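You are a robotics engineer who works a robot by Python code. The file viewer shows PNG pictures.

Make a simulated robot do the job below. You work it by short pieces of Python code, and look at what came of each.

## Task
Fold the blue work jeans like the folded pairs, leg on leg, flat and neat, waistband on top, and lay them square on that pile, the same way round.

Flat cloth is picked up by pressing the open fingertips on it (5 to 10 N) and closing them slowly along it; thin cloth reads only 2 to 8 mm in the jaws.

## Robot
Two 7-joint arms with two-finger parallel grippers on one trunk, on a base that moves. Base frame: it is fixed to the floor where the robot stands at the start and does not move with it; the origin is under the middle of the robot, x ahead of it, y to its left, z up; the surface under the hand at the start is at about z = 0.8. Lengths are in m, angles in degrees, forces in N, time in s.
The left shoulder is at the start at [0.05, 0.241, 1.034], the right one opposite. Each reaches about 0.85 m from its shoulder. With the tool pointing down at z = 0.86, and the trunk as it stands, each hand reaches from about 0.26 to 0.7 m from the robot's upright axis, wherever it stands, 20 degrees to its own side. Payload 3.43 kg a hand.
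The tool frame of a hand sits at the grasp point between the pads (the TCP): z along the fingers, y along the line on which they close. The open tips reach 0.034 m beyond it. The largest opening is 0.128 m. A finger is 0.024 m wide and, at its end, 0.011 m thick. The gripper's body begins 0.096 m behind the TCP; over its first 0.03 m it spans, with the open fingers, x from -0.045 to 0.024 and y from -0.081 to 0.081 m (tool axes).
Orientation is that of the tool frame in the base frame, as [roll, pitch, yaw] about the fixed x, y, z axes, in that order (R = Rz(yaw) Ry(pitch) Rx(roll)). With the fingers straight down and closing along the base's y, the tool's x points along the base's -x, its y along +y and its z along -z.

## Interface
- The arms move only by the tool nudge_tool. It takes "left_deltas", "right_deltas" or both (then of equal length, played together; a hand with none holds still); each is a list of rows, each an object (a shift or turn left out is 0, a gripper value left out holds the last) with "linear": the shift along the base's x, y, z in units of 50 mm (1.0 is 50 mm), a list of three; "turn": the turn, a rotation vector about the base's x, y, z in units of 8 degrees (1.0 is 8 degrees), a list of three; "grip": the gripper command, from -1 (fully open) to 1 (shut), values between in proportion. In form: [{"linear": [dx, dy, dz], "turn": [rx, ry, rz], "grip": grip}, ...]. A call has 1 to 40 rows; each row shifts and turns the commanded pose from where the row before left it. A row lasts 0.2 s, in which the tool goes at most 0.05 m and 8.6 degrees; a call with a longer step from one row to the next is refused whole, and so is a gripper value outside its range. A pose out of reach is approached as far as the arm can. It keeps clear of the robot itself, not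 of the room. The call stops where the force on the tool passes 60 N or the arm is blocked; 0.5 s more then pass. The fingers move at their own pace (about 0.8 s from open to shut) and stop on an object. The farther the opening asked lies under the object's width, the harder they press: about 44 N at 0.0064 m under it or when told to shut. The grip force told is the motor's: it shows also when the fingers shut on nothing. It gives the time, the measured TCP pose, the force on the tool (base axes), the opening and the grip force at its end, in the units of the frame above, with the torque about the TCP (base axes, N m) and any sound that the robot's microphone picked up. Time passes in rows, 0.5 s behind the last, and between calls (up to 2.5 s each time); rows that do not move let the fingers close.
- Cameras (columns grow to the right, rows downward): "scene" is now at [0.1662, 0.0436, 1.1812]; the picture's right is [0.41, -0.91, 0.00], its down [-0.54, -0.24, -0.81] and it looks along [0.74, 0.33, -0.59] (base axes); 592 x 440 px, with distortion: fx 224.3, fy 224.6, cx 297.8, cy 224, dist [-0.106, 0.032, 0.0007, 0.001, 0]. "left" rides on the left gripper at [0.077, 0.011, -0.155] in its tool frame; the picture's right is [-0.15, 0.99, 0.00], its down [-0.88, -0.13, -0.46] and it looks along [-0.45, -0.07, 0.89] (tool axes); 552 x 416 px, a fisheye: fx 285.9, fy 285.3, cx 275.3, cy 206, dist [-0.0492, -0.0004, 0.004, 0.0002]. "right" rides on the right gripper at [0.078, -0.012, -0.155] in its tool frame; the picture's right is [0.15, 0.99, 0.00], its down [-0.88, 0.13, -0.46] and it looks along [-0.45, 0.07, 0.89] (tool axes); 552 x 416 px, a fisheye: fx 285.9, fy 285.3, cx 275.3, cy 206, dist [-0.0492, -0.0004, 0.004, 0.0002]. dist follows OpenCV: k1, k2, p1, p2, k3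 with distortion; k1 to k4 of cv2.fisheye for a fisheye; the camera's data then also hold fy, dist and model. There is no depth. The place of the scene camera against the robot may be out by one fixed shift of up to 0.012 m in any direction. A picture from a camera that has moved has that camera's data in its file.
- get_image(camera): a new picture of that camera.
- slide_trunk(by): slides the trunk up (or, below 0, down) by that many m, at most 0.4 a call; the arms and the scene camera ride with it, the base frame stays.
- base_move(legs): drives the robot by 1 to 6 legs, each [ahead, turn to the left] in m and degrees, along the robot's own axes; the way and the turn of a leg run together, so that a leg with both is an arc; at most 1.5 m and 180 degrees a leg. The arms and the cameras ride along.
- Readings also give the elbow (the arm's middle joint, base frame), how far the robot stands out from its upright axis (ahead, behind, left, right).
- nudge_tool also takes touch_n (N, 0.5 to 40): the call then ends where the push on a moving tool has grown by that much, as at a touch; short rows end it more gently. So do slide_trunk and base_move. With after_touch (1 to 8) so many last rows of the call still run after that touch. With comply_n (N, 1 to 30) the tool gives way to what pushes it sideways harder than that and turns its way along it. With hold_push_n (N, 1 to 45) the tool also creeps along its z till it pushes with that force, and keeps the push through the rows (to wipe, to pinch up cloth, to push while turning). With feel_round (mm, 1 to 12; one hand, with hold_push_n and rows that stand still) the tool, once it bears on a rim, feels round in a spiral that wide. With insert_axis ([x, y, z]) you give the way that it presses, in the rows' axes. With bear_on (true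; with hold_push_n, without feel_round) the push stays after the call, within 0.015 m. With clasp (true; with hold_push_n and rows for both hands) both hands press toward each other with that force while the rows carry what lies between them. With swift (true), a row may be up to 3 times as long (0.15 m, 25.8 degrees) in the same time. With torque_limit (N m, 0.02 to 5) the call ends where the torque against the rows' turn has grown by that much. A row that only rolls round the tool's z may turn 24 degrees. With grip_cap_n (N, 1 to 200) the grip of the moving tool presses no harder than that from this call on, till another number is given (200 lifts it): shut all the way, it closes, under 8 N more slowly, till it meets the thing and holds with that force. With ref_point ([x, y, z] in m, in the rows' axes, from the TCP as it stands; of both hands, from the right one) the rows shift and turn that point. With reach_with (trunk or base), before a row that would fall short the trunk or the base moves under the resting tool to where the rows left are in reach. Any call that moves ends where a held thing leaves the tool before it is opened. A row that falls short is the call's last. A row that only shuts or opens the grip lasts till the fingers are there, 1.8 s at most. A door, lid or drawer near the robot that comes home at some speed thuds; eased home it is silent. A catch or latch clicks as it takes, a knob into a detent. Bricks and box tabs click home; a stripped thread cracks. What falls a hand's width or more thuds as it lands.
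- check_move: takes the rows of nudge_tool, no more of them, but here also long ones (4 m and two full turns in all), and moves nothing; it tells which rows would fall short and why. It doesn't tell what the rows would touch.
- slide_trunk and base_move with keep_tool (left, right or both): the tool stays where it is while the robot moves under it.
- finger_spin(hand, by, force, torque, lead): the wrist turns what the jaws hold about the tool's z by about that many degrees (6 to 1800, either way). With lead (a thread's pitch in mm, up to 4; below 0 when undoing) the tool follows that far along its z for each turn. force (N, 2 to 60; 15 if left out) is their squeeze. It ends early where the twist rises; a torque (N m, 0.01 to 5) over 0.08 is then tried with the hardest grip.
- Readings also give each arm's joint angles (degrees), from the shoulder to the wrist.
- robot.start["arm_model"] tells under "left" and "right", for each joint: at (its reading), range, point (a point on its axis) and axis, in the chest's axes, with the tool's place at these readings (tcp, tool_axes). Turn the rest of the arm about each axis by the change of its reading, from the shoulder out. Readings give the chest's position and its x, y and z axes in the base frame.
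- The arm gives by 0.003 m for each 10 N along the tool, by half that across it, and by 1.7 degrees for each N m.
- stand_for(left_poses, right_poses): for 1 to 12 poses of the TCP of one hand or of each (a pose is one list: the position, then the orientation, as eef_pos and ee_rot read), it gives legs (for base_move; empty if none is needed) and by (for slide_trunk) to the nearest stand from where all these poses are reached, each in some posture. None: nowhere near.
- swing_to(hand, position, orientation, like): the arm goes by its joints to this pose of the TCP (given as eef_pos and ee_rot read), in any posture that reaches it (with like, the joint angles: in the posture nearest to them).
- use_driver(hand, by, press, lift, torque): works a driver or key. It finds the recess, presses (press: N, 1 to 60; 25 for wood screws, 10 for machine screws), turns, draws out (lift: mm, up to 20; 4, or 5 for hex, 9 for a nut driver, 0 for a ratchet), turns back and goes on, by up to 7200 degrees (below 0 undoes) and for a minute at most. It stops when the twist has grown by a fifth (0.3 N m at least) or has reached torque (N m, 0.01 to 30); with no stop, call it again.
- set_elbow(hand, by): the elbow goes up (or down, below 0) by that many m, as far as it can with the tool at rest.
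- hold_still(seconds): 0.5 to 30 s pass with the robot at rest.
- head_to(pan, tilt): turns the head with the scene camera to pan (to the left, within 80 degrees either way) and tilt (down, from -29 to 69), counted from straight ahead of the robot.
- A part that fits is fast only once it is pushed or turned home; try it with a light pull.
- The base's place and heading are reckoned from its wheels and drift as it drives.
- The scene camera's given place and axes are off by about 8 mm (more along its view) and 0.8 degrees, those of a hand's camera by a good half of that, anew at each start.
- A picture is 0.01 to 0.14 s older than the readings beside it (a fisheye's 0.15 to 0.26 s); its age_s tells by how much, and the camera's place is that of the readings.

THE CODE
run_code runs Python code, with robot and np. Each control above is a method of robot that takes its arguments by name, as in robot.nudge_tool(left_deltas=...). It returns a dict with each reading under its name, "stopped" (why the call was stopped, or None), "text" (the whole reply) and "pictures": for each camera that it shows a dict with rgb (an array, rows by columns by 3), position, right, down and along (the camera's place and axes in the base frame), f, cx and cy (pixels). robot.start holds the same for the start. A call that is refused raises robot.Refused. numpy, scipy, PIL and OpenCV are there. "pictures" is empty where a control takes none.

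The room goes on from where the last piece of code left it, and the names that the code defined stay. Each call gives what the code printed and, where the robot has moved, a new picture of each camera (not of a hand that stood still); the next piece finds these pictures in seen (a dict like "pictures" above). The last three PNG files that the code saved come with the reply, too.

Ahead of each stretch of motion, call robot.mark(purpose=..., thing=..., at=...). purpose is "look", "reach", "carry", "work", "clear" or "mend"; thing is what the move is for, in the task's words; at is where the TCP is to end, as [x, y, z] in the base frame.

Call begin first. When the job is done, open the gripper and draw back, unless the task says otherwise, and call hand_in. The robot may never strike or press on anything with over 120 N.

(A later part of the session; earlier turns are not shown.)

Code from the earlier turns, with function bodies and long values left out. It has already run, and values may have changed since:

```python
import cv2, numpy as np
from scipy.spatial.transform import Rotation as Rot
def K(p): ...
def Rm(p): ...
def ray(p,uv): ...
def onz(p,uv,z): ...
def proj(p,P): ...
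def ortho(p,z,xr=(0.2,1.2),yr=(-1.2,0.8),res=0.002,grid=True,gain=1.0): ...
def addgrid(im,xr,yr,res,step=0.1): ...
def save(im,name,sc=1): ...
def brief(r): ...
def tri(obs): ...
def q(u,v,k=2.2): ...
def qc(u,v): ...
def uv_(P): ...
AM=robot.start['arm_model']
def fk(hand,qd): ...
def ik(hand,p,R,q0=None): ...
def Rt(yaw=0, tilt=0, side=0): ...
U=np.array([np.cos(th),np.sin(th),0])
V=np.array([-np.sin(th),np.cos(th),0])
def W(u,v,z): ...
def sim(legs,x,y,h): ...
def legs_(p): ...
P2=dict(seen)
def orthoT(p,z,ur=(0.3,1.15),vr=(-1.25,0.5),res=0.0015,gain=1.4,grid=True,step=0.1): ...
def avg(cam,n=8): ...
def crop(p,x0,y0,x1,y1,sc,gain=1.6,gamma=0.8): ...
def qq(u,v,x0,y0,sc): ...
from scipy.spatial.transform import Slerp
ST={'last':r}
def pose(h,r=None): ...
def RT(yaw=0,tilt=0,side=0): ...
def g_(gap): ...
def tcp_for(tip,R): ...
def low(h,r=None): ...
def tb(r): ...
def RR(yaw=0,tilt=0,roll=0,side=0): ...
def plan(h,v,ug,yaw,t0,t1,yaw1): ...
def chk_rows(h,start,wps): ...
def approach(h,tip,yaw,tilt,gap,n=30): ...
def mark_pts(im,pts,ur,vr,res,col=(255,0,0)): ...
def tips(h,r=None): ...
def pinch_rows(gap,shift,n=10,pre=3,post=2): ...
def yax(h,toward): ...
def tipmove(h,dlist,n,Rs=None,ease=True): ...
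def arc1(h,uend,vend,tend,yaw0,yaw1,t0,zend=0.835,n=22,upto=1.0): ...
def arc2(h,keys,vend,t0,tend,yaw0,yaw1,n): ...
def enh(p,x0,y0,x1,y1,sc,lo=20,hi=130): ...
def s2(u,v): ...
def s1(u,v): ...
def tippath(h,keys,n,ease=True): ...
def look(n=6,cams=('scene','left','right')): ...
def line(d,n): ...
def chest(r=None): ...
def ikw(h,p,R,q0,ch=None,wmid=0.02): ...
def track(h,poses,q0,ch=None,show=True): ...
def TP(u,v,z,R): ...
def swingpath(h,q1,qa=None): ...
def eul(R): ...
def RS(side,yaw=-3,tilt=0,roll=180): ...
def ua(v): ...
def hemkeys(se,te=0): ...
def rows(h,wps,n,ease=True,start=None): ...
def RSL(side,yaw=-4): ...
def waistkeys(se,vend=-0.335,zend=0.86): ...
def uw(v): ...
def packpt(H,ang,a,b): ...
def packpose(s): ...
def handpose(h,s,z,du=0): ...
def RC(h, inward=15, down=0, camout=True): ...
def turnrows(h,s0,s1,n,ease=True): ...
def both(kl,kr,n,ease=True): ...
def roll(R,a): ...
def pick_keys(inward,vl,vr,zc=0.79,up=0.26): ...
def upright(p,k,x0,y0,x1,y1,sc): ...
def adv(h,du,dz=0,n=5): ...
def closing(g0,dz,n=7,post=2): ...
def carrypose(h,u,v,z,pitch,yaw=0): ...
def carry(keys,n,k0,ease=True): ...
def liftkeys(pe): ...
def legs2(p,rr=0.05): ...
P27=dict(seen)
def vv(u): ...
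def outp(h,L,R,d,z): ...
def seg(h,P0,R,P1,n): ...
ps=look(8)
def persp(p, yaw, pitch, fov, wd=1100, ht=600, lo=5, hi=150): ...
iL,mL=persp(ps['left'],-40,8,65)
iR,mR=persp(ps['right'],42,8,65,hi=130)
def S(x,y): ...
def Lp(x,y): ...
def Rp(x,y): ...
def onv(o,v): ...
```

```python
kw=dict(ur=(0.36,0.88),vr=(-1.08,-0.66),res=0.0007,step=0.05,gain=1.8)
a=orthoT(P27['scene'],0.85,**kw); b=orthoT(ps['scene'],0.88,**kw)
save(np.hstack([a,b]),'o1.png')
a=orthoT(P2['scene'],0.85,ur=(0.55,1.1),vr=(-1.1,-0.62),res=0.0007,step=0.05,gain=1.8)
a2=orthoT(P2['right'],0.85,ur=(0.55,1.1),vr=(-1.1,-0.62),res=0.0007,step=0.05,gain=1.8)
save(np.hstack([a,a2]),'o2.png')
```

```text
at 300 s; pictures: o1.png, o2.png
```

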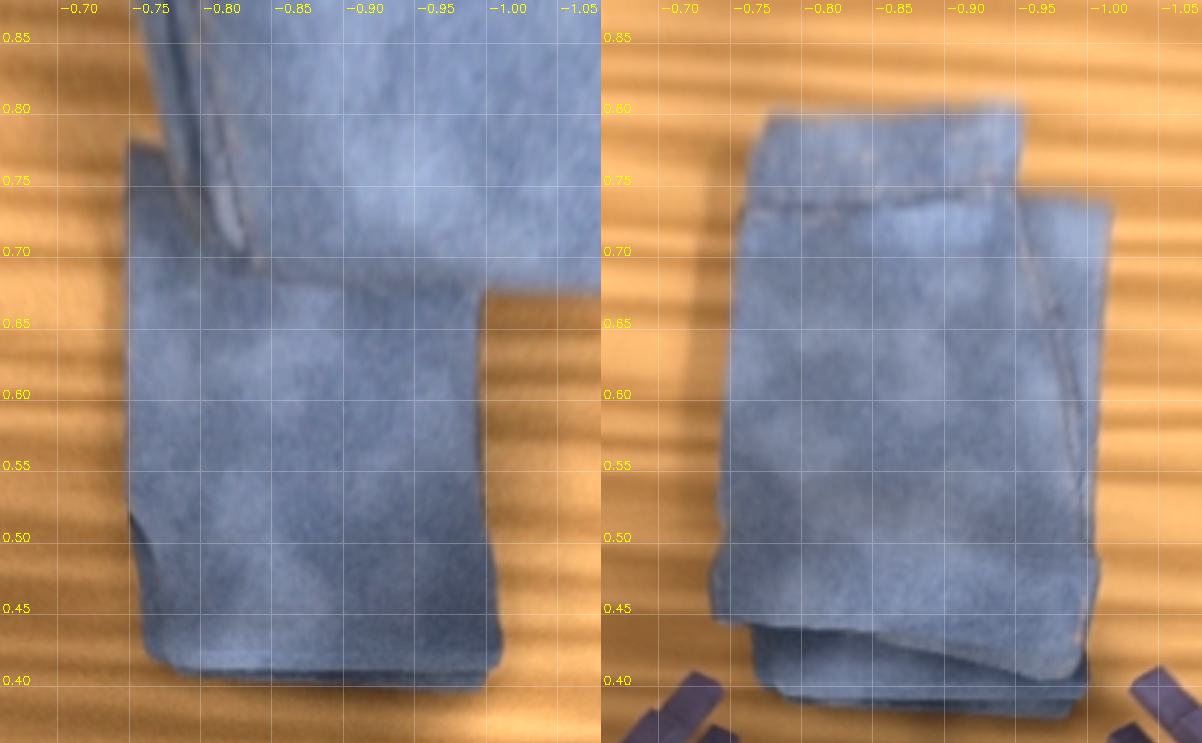

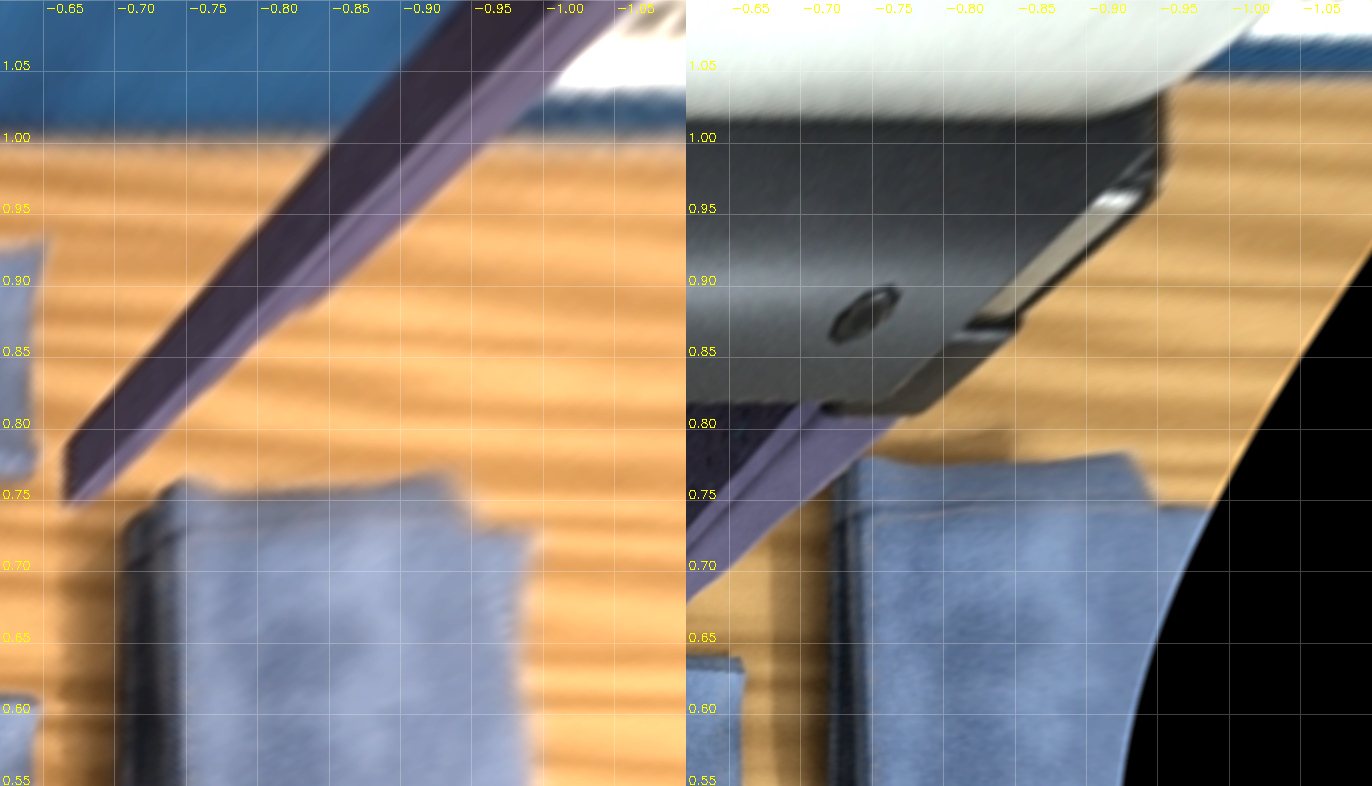

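```python
def atdist(o,P):
    p,uv=o; d=ray(p,[uv])[0]; c=np.array(p['position']); h=np.linalg.norm((W(*P)-c)[:2]); return uv_(c+d*h/np.linalg.norm(d[:2]))
iL2,mL2=persp(ps['left'],-42,12,35,hi=110); iR2,mR2=persp(ps['right'],64,7,30,hi=130)
save(iL2,'l.png'); save(iR2,'r.png')
for n,o in {'L under':Lp(540,378),'L top':Lp(538,330),'R under':Rp(140,303),'R top':Rp(130,255)}.items(): print(n,atdist(o,(0.46,-0.72,0.87)))
print('pile top NL',atdist(Lp(695,418),(0.435,-0.76,0.85)),atdist(Rp(100,330),(0.435,-0.76,0.85)))
# finger tips in the left view against what the joints tell
p,R=pose('left')
for s in (1,-1):
    for x in (-0.012,0.012):
        for t in (0.017,0.028):
            P=p+R@np.array([x,s*t,0.034]); q=proj(ps['left'],P[None])[0]
            d=np.linalg.norm(mL-q,axis=2); print(s,x,t,uv_(P),np.unravel_index(d.argmin(),d.shape)[::-1])
```

```text
L under [[ 0.459 -0.721  0.863]]
L top [[ 0.459 -0.721  0.877]]
R under [[ 0.472 -0.725  0.855]]
R top [[ 0.469 -0.724  0.881]]
pile top NL [[ 0.434 -0.761  0.85 ]] [[ 0.438 -0.761  0.85 ]]
1 -0.012 0.017 [[ 0.391 -0.738  0.889]] (np.int64(775), np.int64(311))
1 -0.012 0.028 [[ 0.395 -0.738  0.899]] (np.int64(765), np.int64(266))
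1 0.012 0.017 [[ 0.402 -0.717  0.885]] (np.int64(680), np.int64(330))
1 0.012 0.028 [[ 0.406 -0.717  0.896]] (np.int64(670), np.int64(283))
-1 -0.012 0.017 [[ 0.381 -0.738  0.856]] (np.int64(807), np.int64(455))
-1 -0.012 0.028 [[ 0.378 -0.738  0.846]] (np.int64(817), np.int64(502))
-1 0.012 0.017 [[ 0.392 -0.717  0.853]] (np.int64(711), np.int64(477))
-1 0.012 0.028 [[ 0.389 -0.717  0.842]] (np.int64(721), np.int64(526))
at 300 s; pictures: l.png, r.png
```

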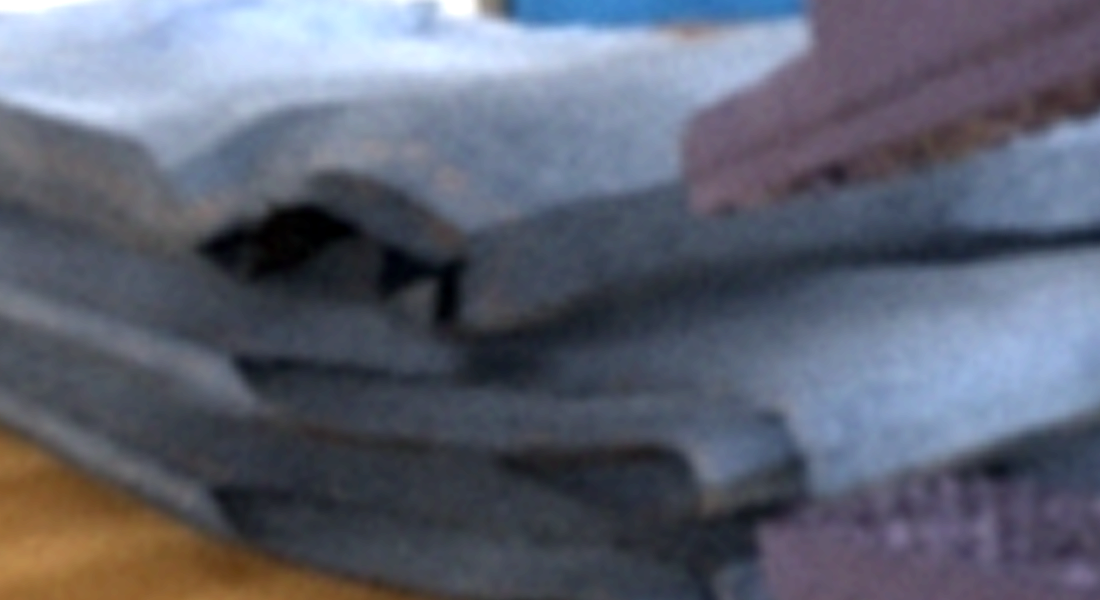

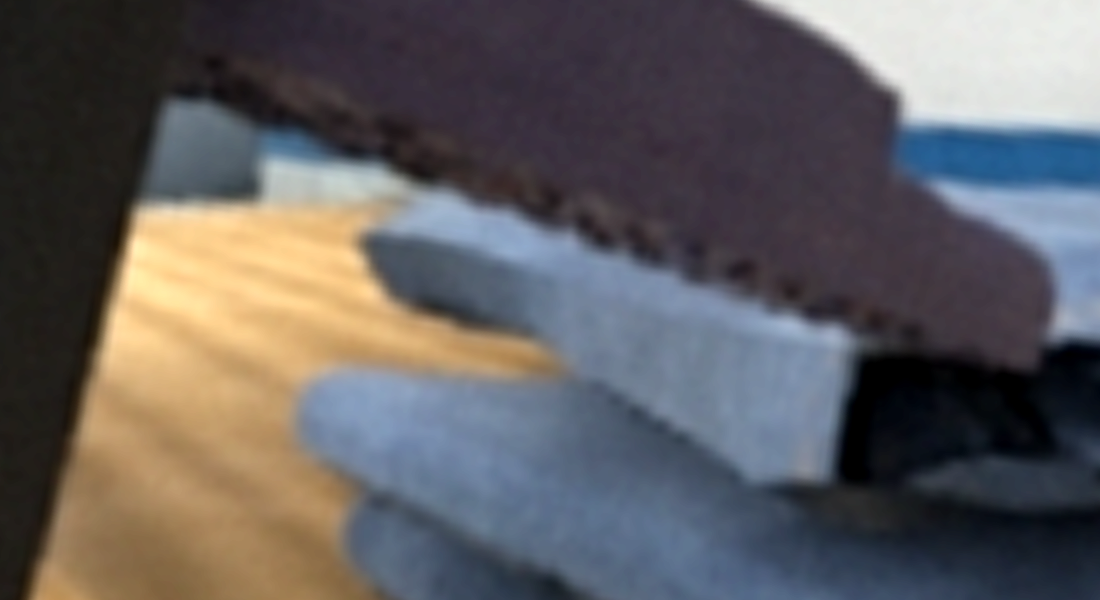

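```python
Rl=pose('left')[1]
a=tippath('left',[(0.45,0.438,-0.704,0.873,Rl,0.042),(1,0.488,-0.733,0.874,Rl,0.042)],8)
c=robot.check_move(left_deltas=a); print(c['text'][:200])
robot.mark(purpose='reach',thing='near-left corner of the folded jeans',at=list(map(float,TP(0.488,-0.733,0.874,Rl)[0])))
r=robot.nudge_tool(left_deltas=a); tb(r)
ps=look(5)
iL,mL=persp(ps['left'],-42,16,70,hi=120); iR,mR=persp(ps['right'],55,8,50,hi=130)
save(iL,'l.png'); save(iR,'r.png'); save(enh(ps['scene'],200,150,420,340,5,10,170),'s.png')
```

```text
every row is in reach
stopped: None t 302.1
  left tip uvz [ 0.4871 -0.7306  0.874 ] F [-5.3, 5.9, 5.7] gap 0.0416 gf 0.1 q [3.9, 52.2, -36.3, 126.3, -4.5, -25.6, -32.3] elbow [0.1171, -0.372, 0.951]
  right tip uvz [ 0.3932 -1.0235  0.873 ] F [-0.3, 0.3, -0.3] gap 0.0342 gf 0.0 q [-23.8, 70.9, -26.8, 137.8, -52.9, -23.8, 16.6] elbow [0.245, -1.375, 1.041]
  chest [0.1257, -0.8565, 1.1487] base [0.1241, -0.8548, 10.2]
   ["left joints allow a turn about the tool's z of: [220.0, -190.0]"]
at 302 s; pictures: scene, left, l.png, r.png, s.png
```

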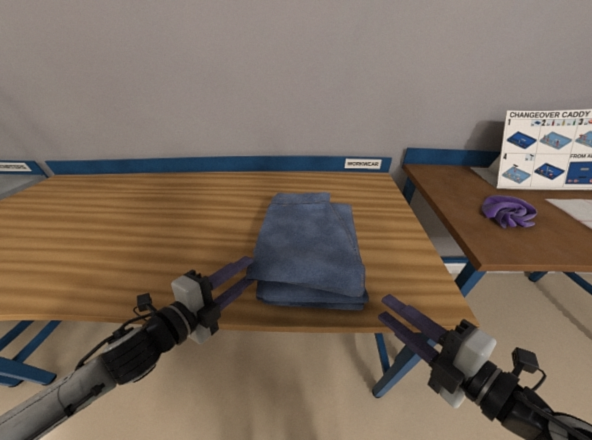

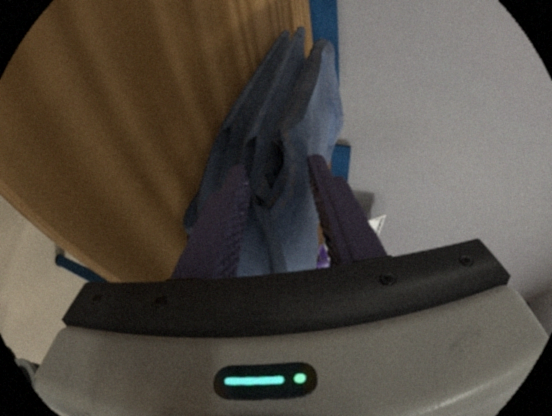

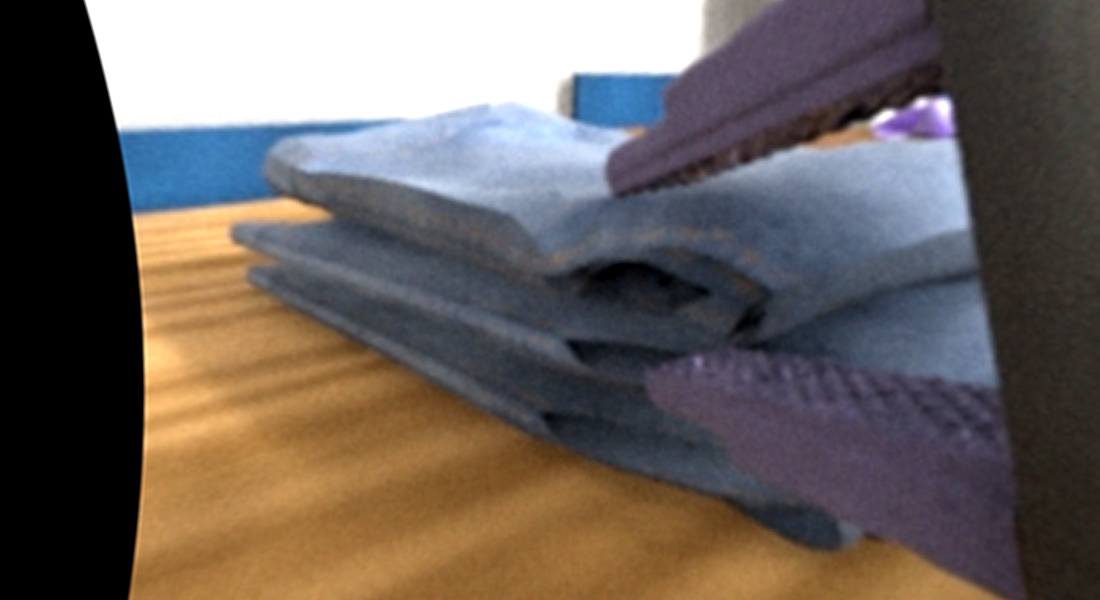

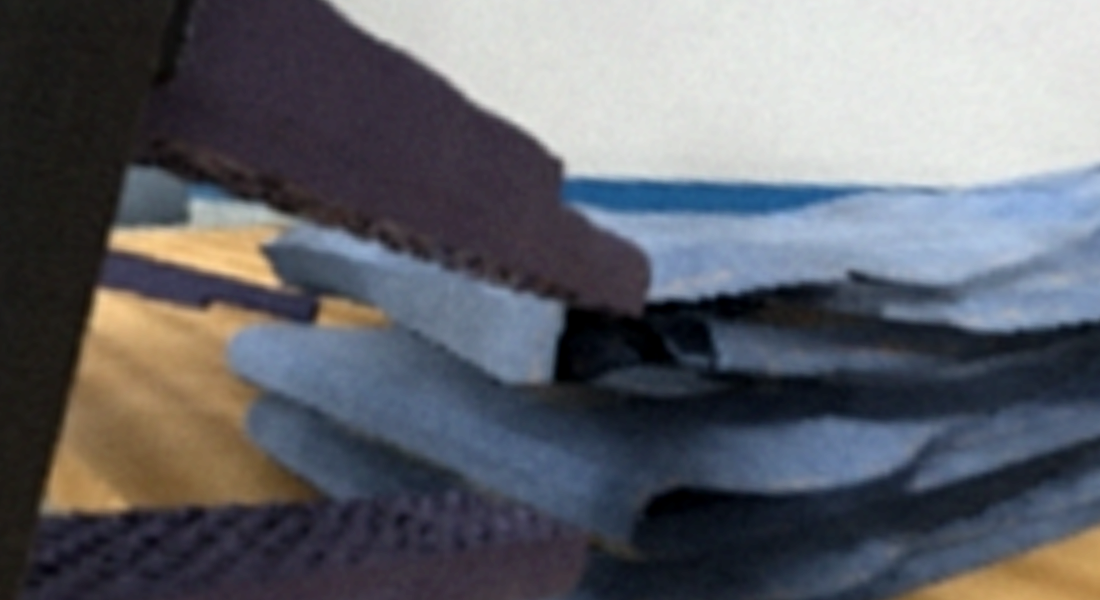

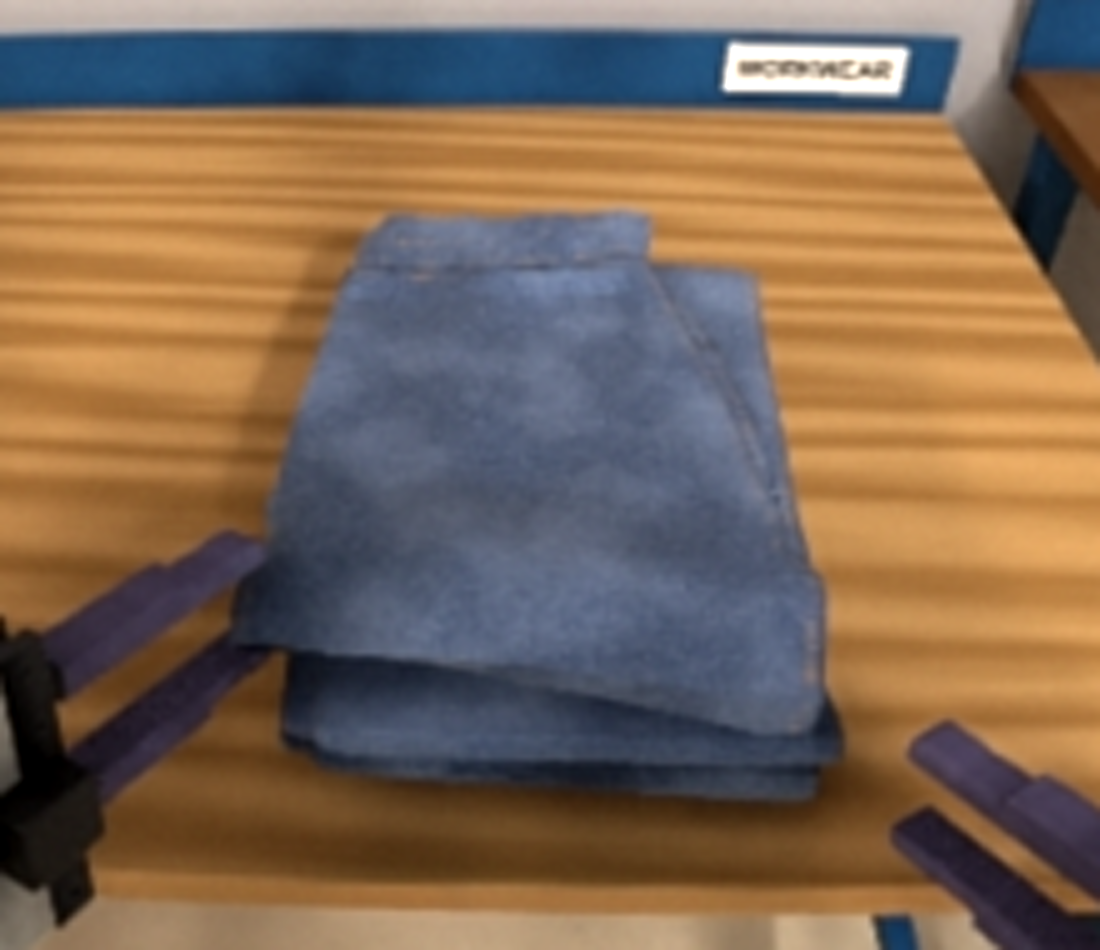

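```python
a=tippath('left',[(0.15,0.484,-0.727,0.878,Rl),(0.45,0.485,-0.728,0.890,Rl),(1,0.499,-0.755,0.890,Rl)],7)
robot.mark(purpose='reach',thing='near-left corner of the folded jeans',at=list(map(float,TP(0.499,-0.755,0.877,Rl)[0])))
r=robot.nudge_tool(left_deltas=a); tb(r)
ps=look(4)
iL,mL=persp(ps['left'],-42,16,70,hi=120); iR,mR=persp(ps['right'],55,8,50,hi=130)
save(iL,'l.png'); save(iR,'r.png'); save(enh(ps['scene'],200,150,420,340,5,10,170),'s.png')
```

```text
stopped: None t 304.2
  left tip uvz [ 0.4999 -0.7572  0.8896] F [-1.2, 0.5, 2.8] gap 0.0418 gf 0.3 q [10.1, 47.8, -40.2, 126.3, -2.8, -30.9, -34.6] elbow [0.143, -0.383, 0.937]
  right tip uvz [ 0.3934 -1.0236  0.8728] F [0.1, 0.2, 0.0] gap 0.0342 gf 0.0 q [-23.8, 70.9, -26.8, 137.8, -52.9, -23.8, 16.6] elbow [0.245, -1.375, 1.041]
  chest [0.1262, -0.8567, 1.1487] base [0.1241, -0.8548, 10.2]
   ["left joints allow a turn about the tool's z of: [220.0, -170.0]"]
at 307 s; pictures: scene, left, l.png, r.png, s.png
```

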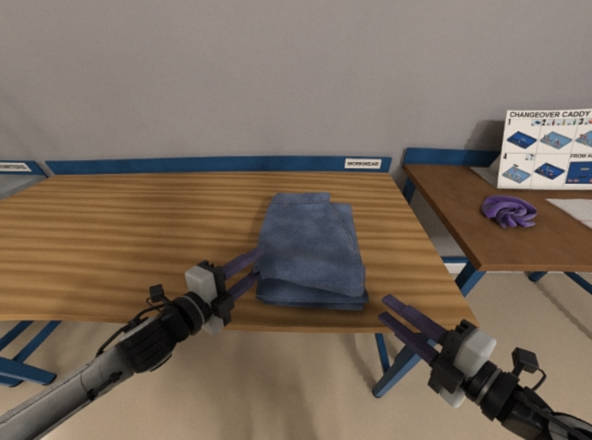

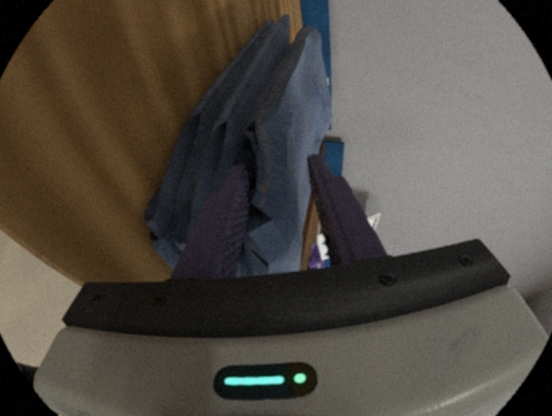

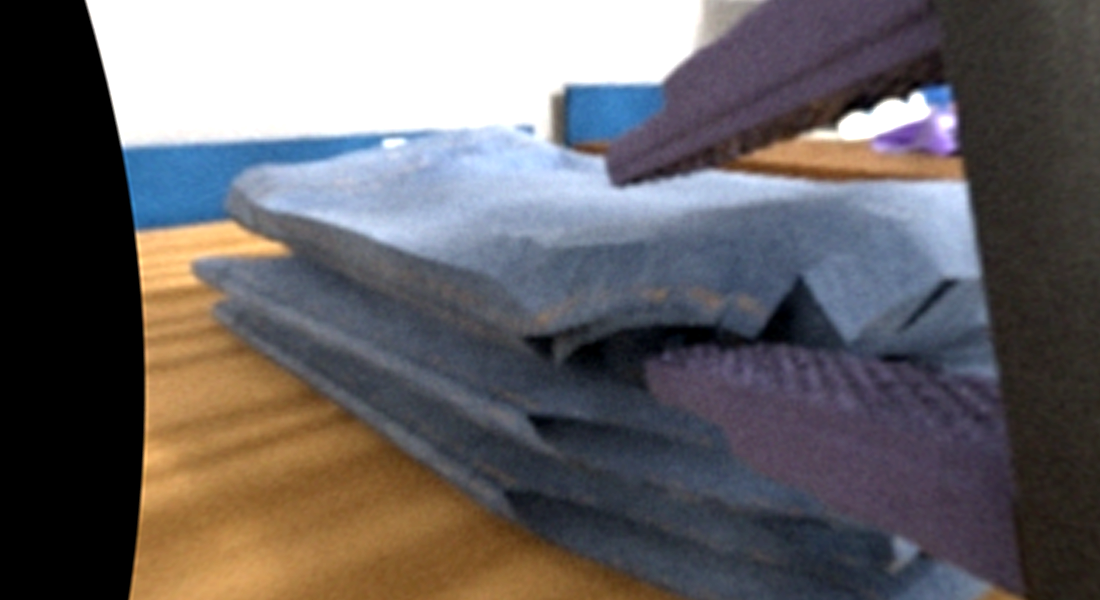

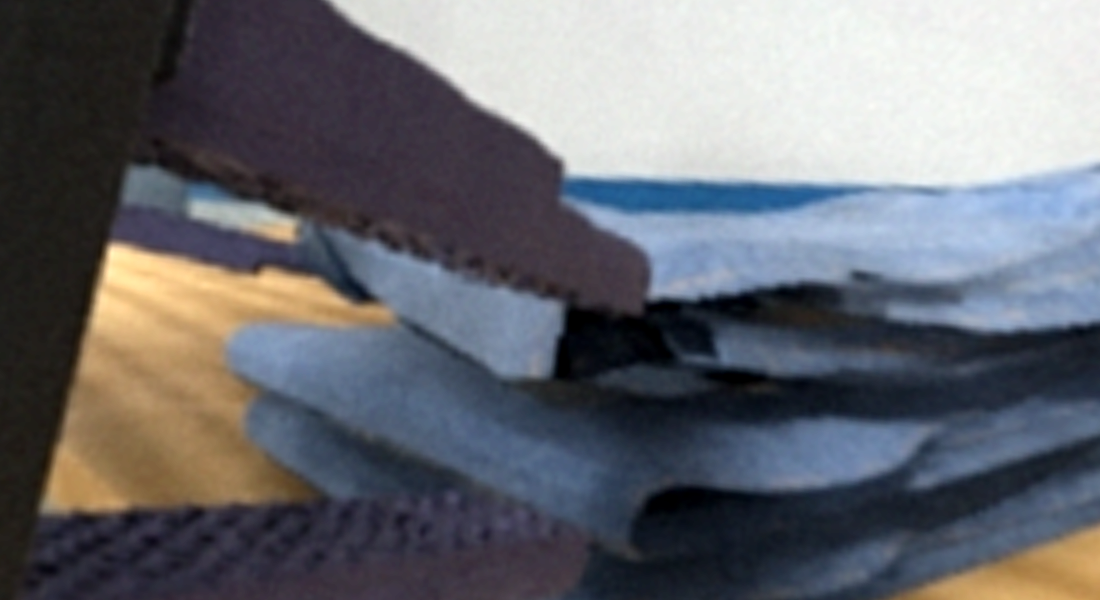

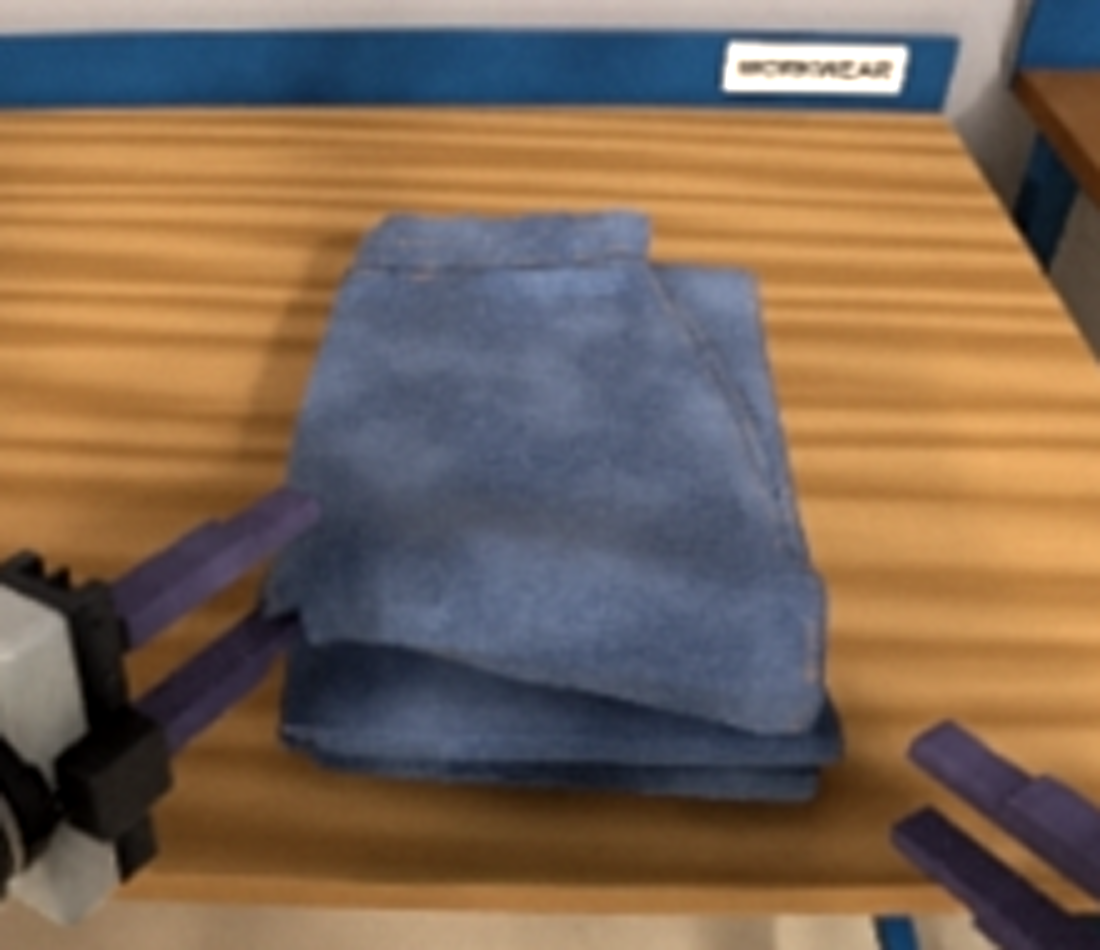

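```python
a=tippath('left',[(1,0.485,-0.731,0.890,Rl)],4)
robot.mark(purpose='mend',thing='near-left corner of the folded jeans',at=list(map(float,TP(0.485,-0.731,0.890,Rl)[0])))
r=robot.nudge_tool(left_deltas=a); tb(r)
ps=look(4)
iL,mL=persp(ps['left'],-42,16,70,hi=120); iR,mR=persp(ps['right'],55,8,50,hi=130)
save(iL,'l.png'); save(iR,'r.png'); save(enh(ps['scene'],200,150,420,340,5,10,170),'s.png')
```

```text
stopped: None t 308.1
  left tip uvz [ 0.4853 -0.7314  0.8902] F [-0.4, -3.0, 1.7] gap 0.0418 gf 0.0 q [4.4, 53.3, -35.7, 128.6, -3.6, -27.0, -31.7] elbow [0.118, -0.367, 0.956]
  right tip uvz [ 0.3933 -1.0237  0.8727] F [0.0, 0.3, 0.0] gap 0.0342 gf 0.0 q [-23.8, 70.9, -26.8, 137.8, -52.9, -23.7, 16.6] elbow [0.245, -1.375, 1.041]
  chest [0.1262, -0.8568, 1.1487] base [0.1241, -0.8549, 10.2]
   ["left joints allow a turn about the tool's z of: [220.0, -190.0]"]
at 308 s; pictures: scene, left, l.png, r.png, s.png
```

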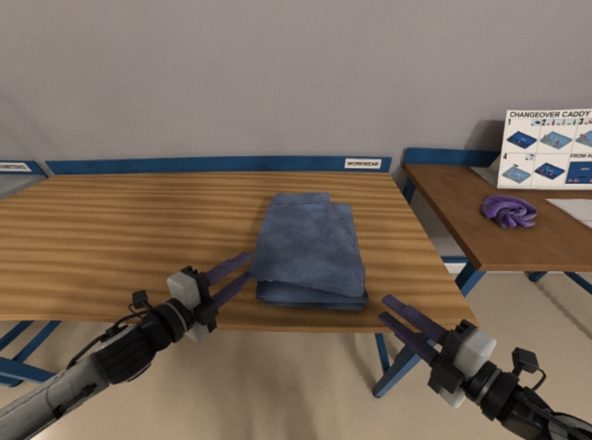

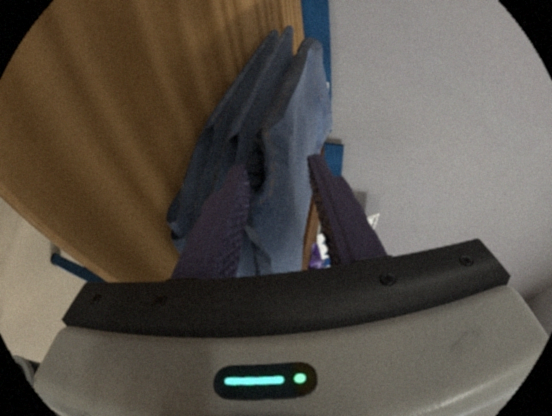

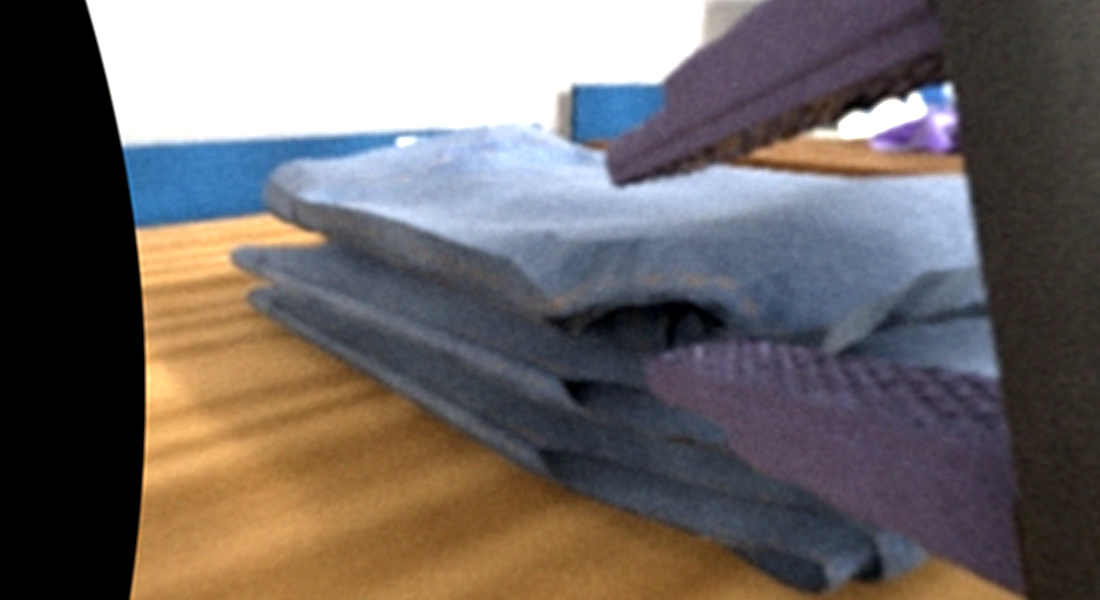

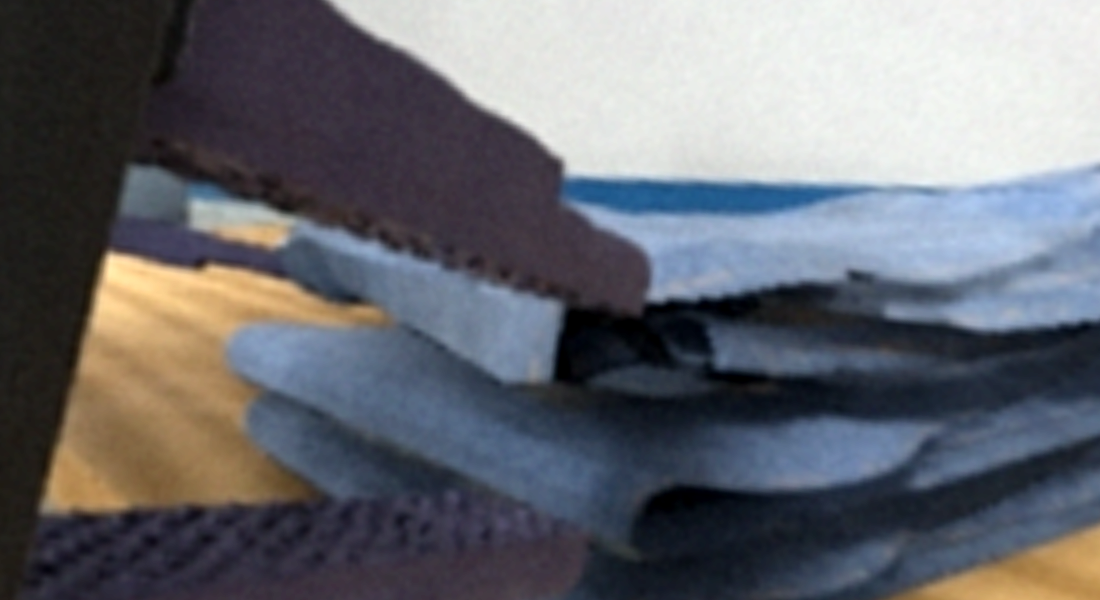

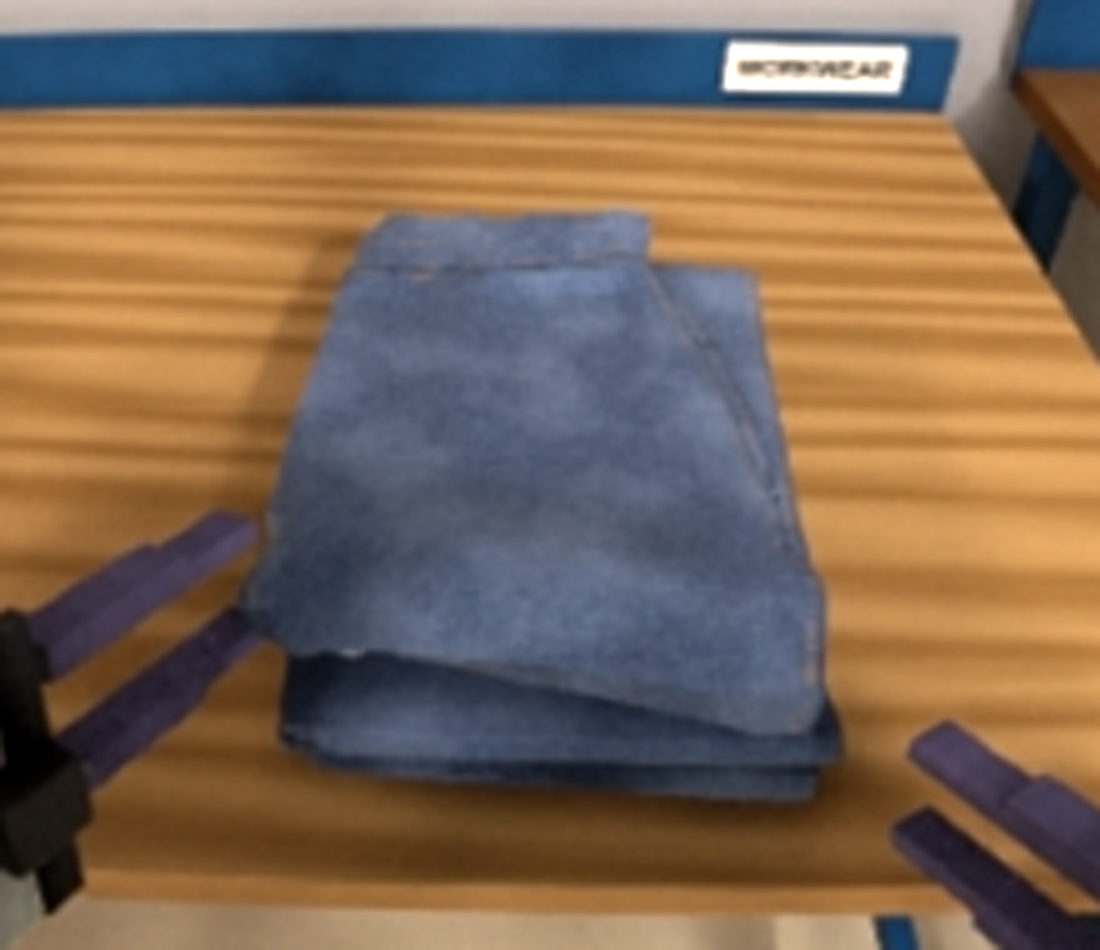

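```python
def padov(ps,h='left'):
    p,R=pose(h); g=ST['last'][h+'_finger_gap']/2
    im=enh(ps['scene'],225,240,285,300,16,10,140).copy()
    for s,c in ((1,(255,0,0)),(-1,(0,255,0))):
        t=g+0.011 if s*R[2,1]>0 else g
        P=np.array([p+R@np.array([x,s*t,z]) for x,z in((-0.012,-0.03),(-0.012,0.034),(0.012,0.034),(0.012,-0.03))])
        q=(proj(ps['scene'],P)+0.5-[225,240])*16
        cv2.polylines(im,[q.round().astype(np.int32)],False,c,1)
    return im
ps=look(10)
save(padov(ps),'s.png')
iL,mL=persp(ps['left'],-52,18,40,hi=110); save(iL,'l.png')
iR,mR=persp(ps['right'],64,7,22,hi=130); save(iR,'r.png')
```

```text
at 308 s; pictures: s.png, l.png, r.png
```

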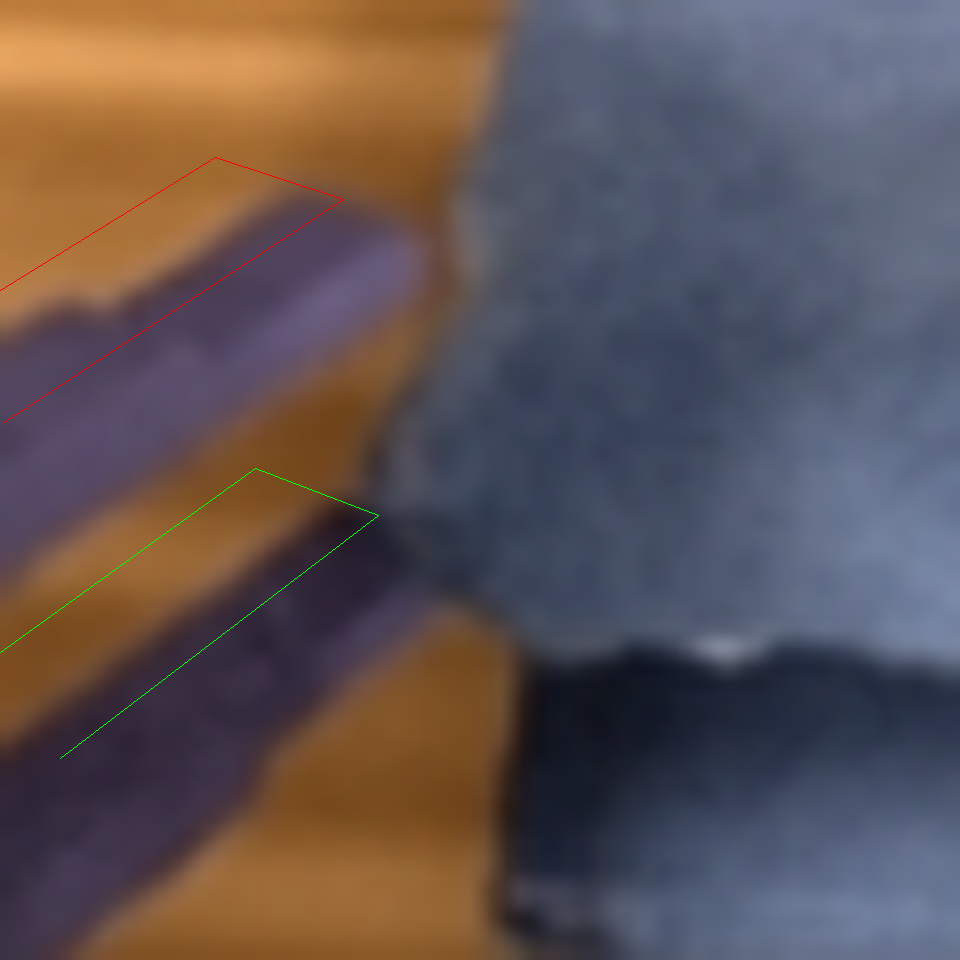

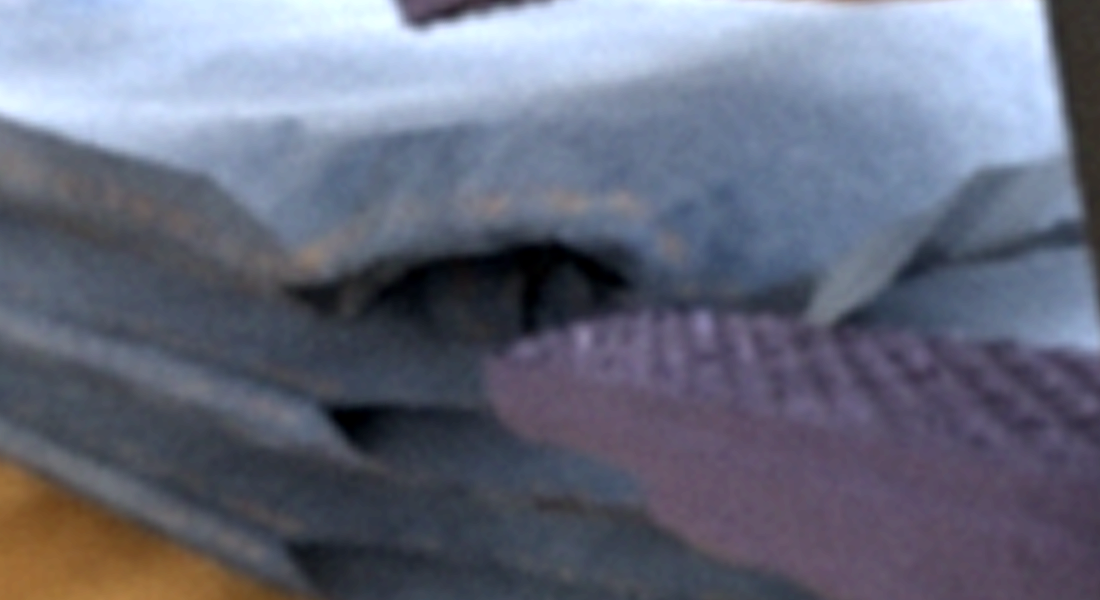

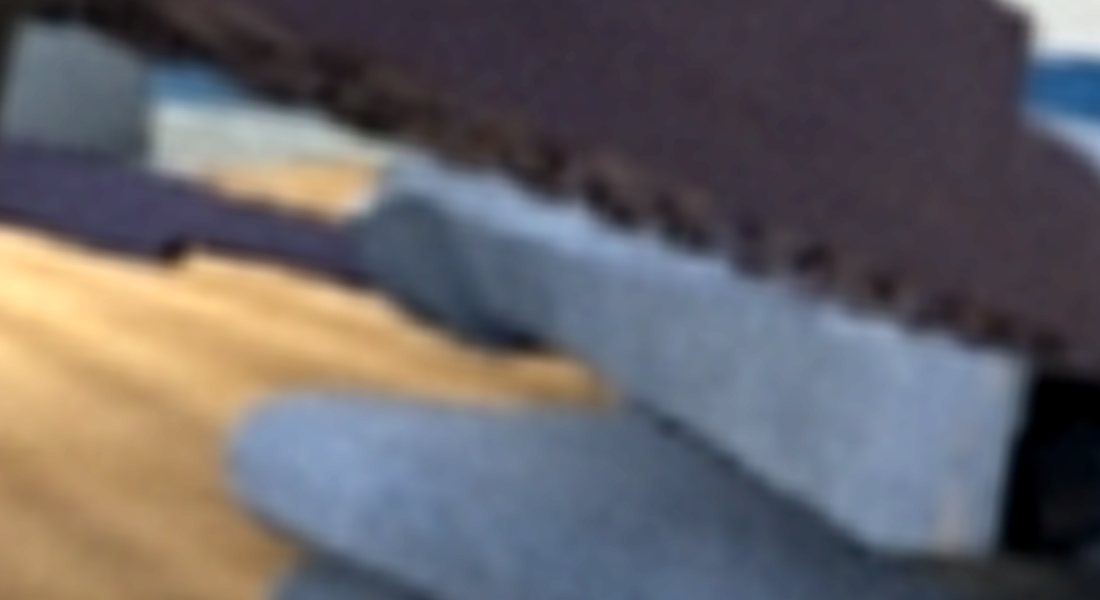

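```python
def PZ(u,v,z,R):
    p,R=TP(u,v,z,R); return list(map(float,p))+list(map(float,eul(R)))
for tl in (0,15,25):
    s=robot.stand_for(left_poses=[PZ(0.73,-0.865,0.93,RR(0,tl,180)),PZ(0.73,-0.85,0.865,RR(7,tl,180))],right_poses=[PZ(0.475,-0.885,0.93,RR(0,0,180)),PZ(0.475,-0.9,0.865,RR(7,0,180))]); print(tl,s['text'])
```

```text
0 legs: [[0.225, 0.0], [0.0, -15.0]]
by: 0.0
15 legs: [[0.225, 0.0]]
by: 0.0
25 legs: [[0.0, -26.6], [0.1677, 0.0], [0.0, 26.6]]
by: 0.0
at 308 s; pictures: scene
```

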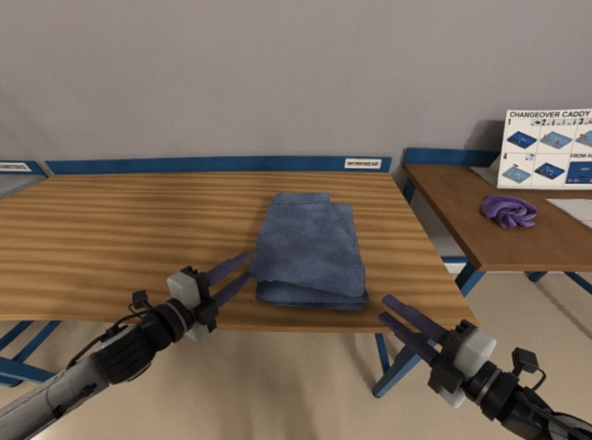

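```python
print(uv_(onz(ps['scene'],[(378,396)],0.0)), uv_(onz(ps['scene'],[(430,332)],0.77)))
c0,A0=chest(); print(uv_(c0))
ql=ST['last']['left_joint angles']; qr=ST['last']['right_joint angles']
def path(h,wps,n=6):
    p0,R0=pose(h); P=[p0]+[w[0] for w in wps]; Rs=[R0]+[w[1] for w in wps]; out=[]
    for i in range(len(wps)):
        sl=Slerp([0,1],Rot.from_matrix([Rs[i],Rs[i+1]]))
        for t in np.linspace(0,1,n+1)[1:]: out.append((P[i]+(P[i+1]-P[i])*t,sl(t).as_matrix()))
    return out
Rl=pose('left')[1]; Rr=pose('right')[1]
du=0.18
print('left'); o=track('left',path('left',[TP(0.45,-0.70,0.91,Rl),TP(0.53,-0.80,0.98,RR(0,20,180))],4),ql)
track('left',[TP(0.72,-0.865,0.93,RR(0,20,180)),TP(0.72,-0.865,0.87,RR(0,20,180)),TP(0.72,-0.85,0.87,RR(7,20,180))],o[-1][0],(c0+du*U,A0))
print('right'); o=track('right',path('right',[TP(0.34,-0.98,0.98,RR(0,0,180))],8),qr)
track('right',[TP(0.475,-0.885,0.93,RR(0,0,180)),TP(0.475,-0.885,0.87,RR(0,0,180)),TP(0.475,-0.9,0.87,RR(7,0,180))],o[-1][0],(c0+du*U,A0))
print(AM['left']['range'])
```

```text
[[ 0.401 -1.246  0.   ]] [[ 0.378 -1.172  0.77 ]]
[[-0.02  -0.866  1.149]]
left
    [2, 56, -34, 131, -4, -26, -30] err 0.0 0.0 elbow [0.045, -0.374, 0.965]
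    [-1, 58, -31, 133, -5, -26, -28] err 0.0 0.0 elbow [0.036, -0.366, 0.975]
    [-5, 60, -28, 134, -6, -25, -26] err 0.0 0.0 elbow [0.027, -0.359, 0.986]
    [-9, 63, -24, 136, -7, -24, -24] err 0.0 0.0 elbow [0.018, -0.352, 0.998]
    [28, 64, -43, 135, 35, -44, -62] err 0.0 0.0 elbow [0.105, -0.351, 1.024]
    [54, 50, -52, 127, 55, -70, -84] err 0.0 0.0 elbow [0.2, -0.394, 1.034]
    [75, 35, -63, 111, 64, -88, -97] err 0.0 0.0 elbow [0.28, -0.455, 1.087]
    [91, 20, -76, 91, 72, -97, -113] err 0.0 0.0 elbow [0.323, -0.532, 1.16]
    [90, 9, -84, 82, 71, -89, -109] err 0.0 0.0 elbow [0.515, -0.588, 1.153]
    [86, 10, -90, 82, 67, -83, -107] err 0.0 0.0 elbow [0.514, -0.587, 1.13]
    [88, 10, -92, 83, 68, -84, -100] err 0.0 0.0 elbow [0.514, -0.583, 1.136]
right
    [-29, 68, -9, 142, 11, -20, -47] err 2.6 0.7 elbow [-0.002, -1.393, 1.035]
    [-18, 64, -4, 142, 55, -37, -87] err 10.3 2.9 elbow [0.014, -1.384, 1.012]
    [1, 52, -5, 142, 65, -68, -95] err 10.4 3.1 elbow [0.062, -1.35, 0.959]
    [20, 46, -13, 142, 67, -90, -93] err 4.1 1.3 elbow [0.13, -1.324, 0.949]
    [41, 48, -29, 139, 74, -97, -89] err 0.0 0.0 elbow [0.191, -1.326, 0.996]
    [61, 46, -44, 133, 83, -102, -88] err 0.0 0.0 elbow [0.242, -1.314, 1.05]
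    [78, 41, -59, 126, 92, -104, -90] err 0.0 0.0 elbow [0.277, -1.294, 1.108]
    [93, 35, -73, 118, 101, -105, -94] err 0.0 0.0 elbow [0.299, -1.266, 1.167]
    [95, 19, -84, 119, 97, -94, -79] err 0.0 0.0 elbow [0.514, -1.182, 1.176]
    [92, 19, -94, 119, 90, -87, -79] err 0.0 0.0 elbow [0.515, -1.183, 1.158]
    [94, 22, -96, 122, 91, -85, -86] err 0.0 0.0 elbow [0.51, -1.197, 1.168]
[[-66.0, 170.0], [-23.0, 147.0], [-147.0, 147.0], [2.0, 144.0], [-164.0, 164.0], [-115.0, 115.0], [-172.0, 172.0]]
at 308 s; pictures: none, as the robot has not moved
```

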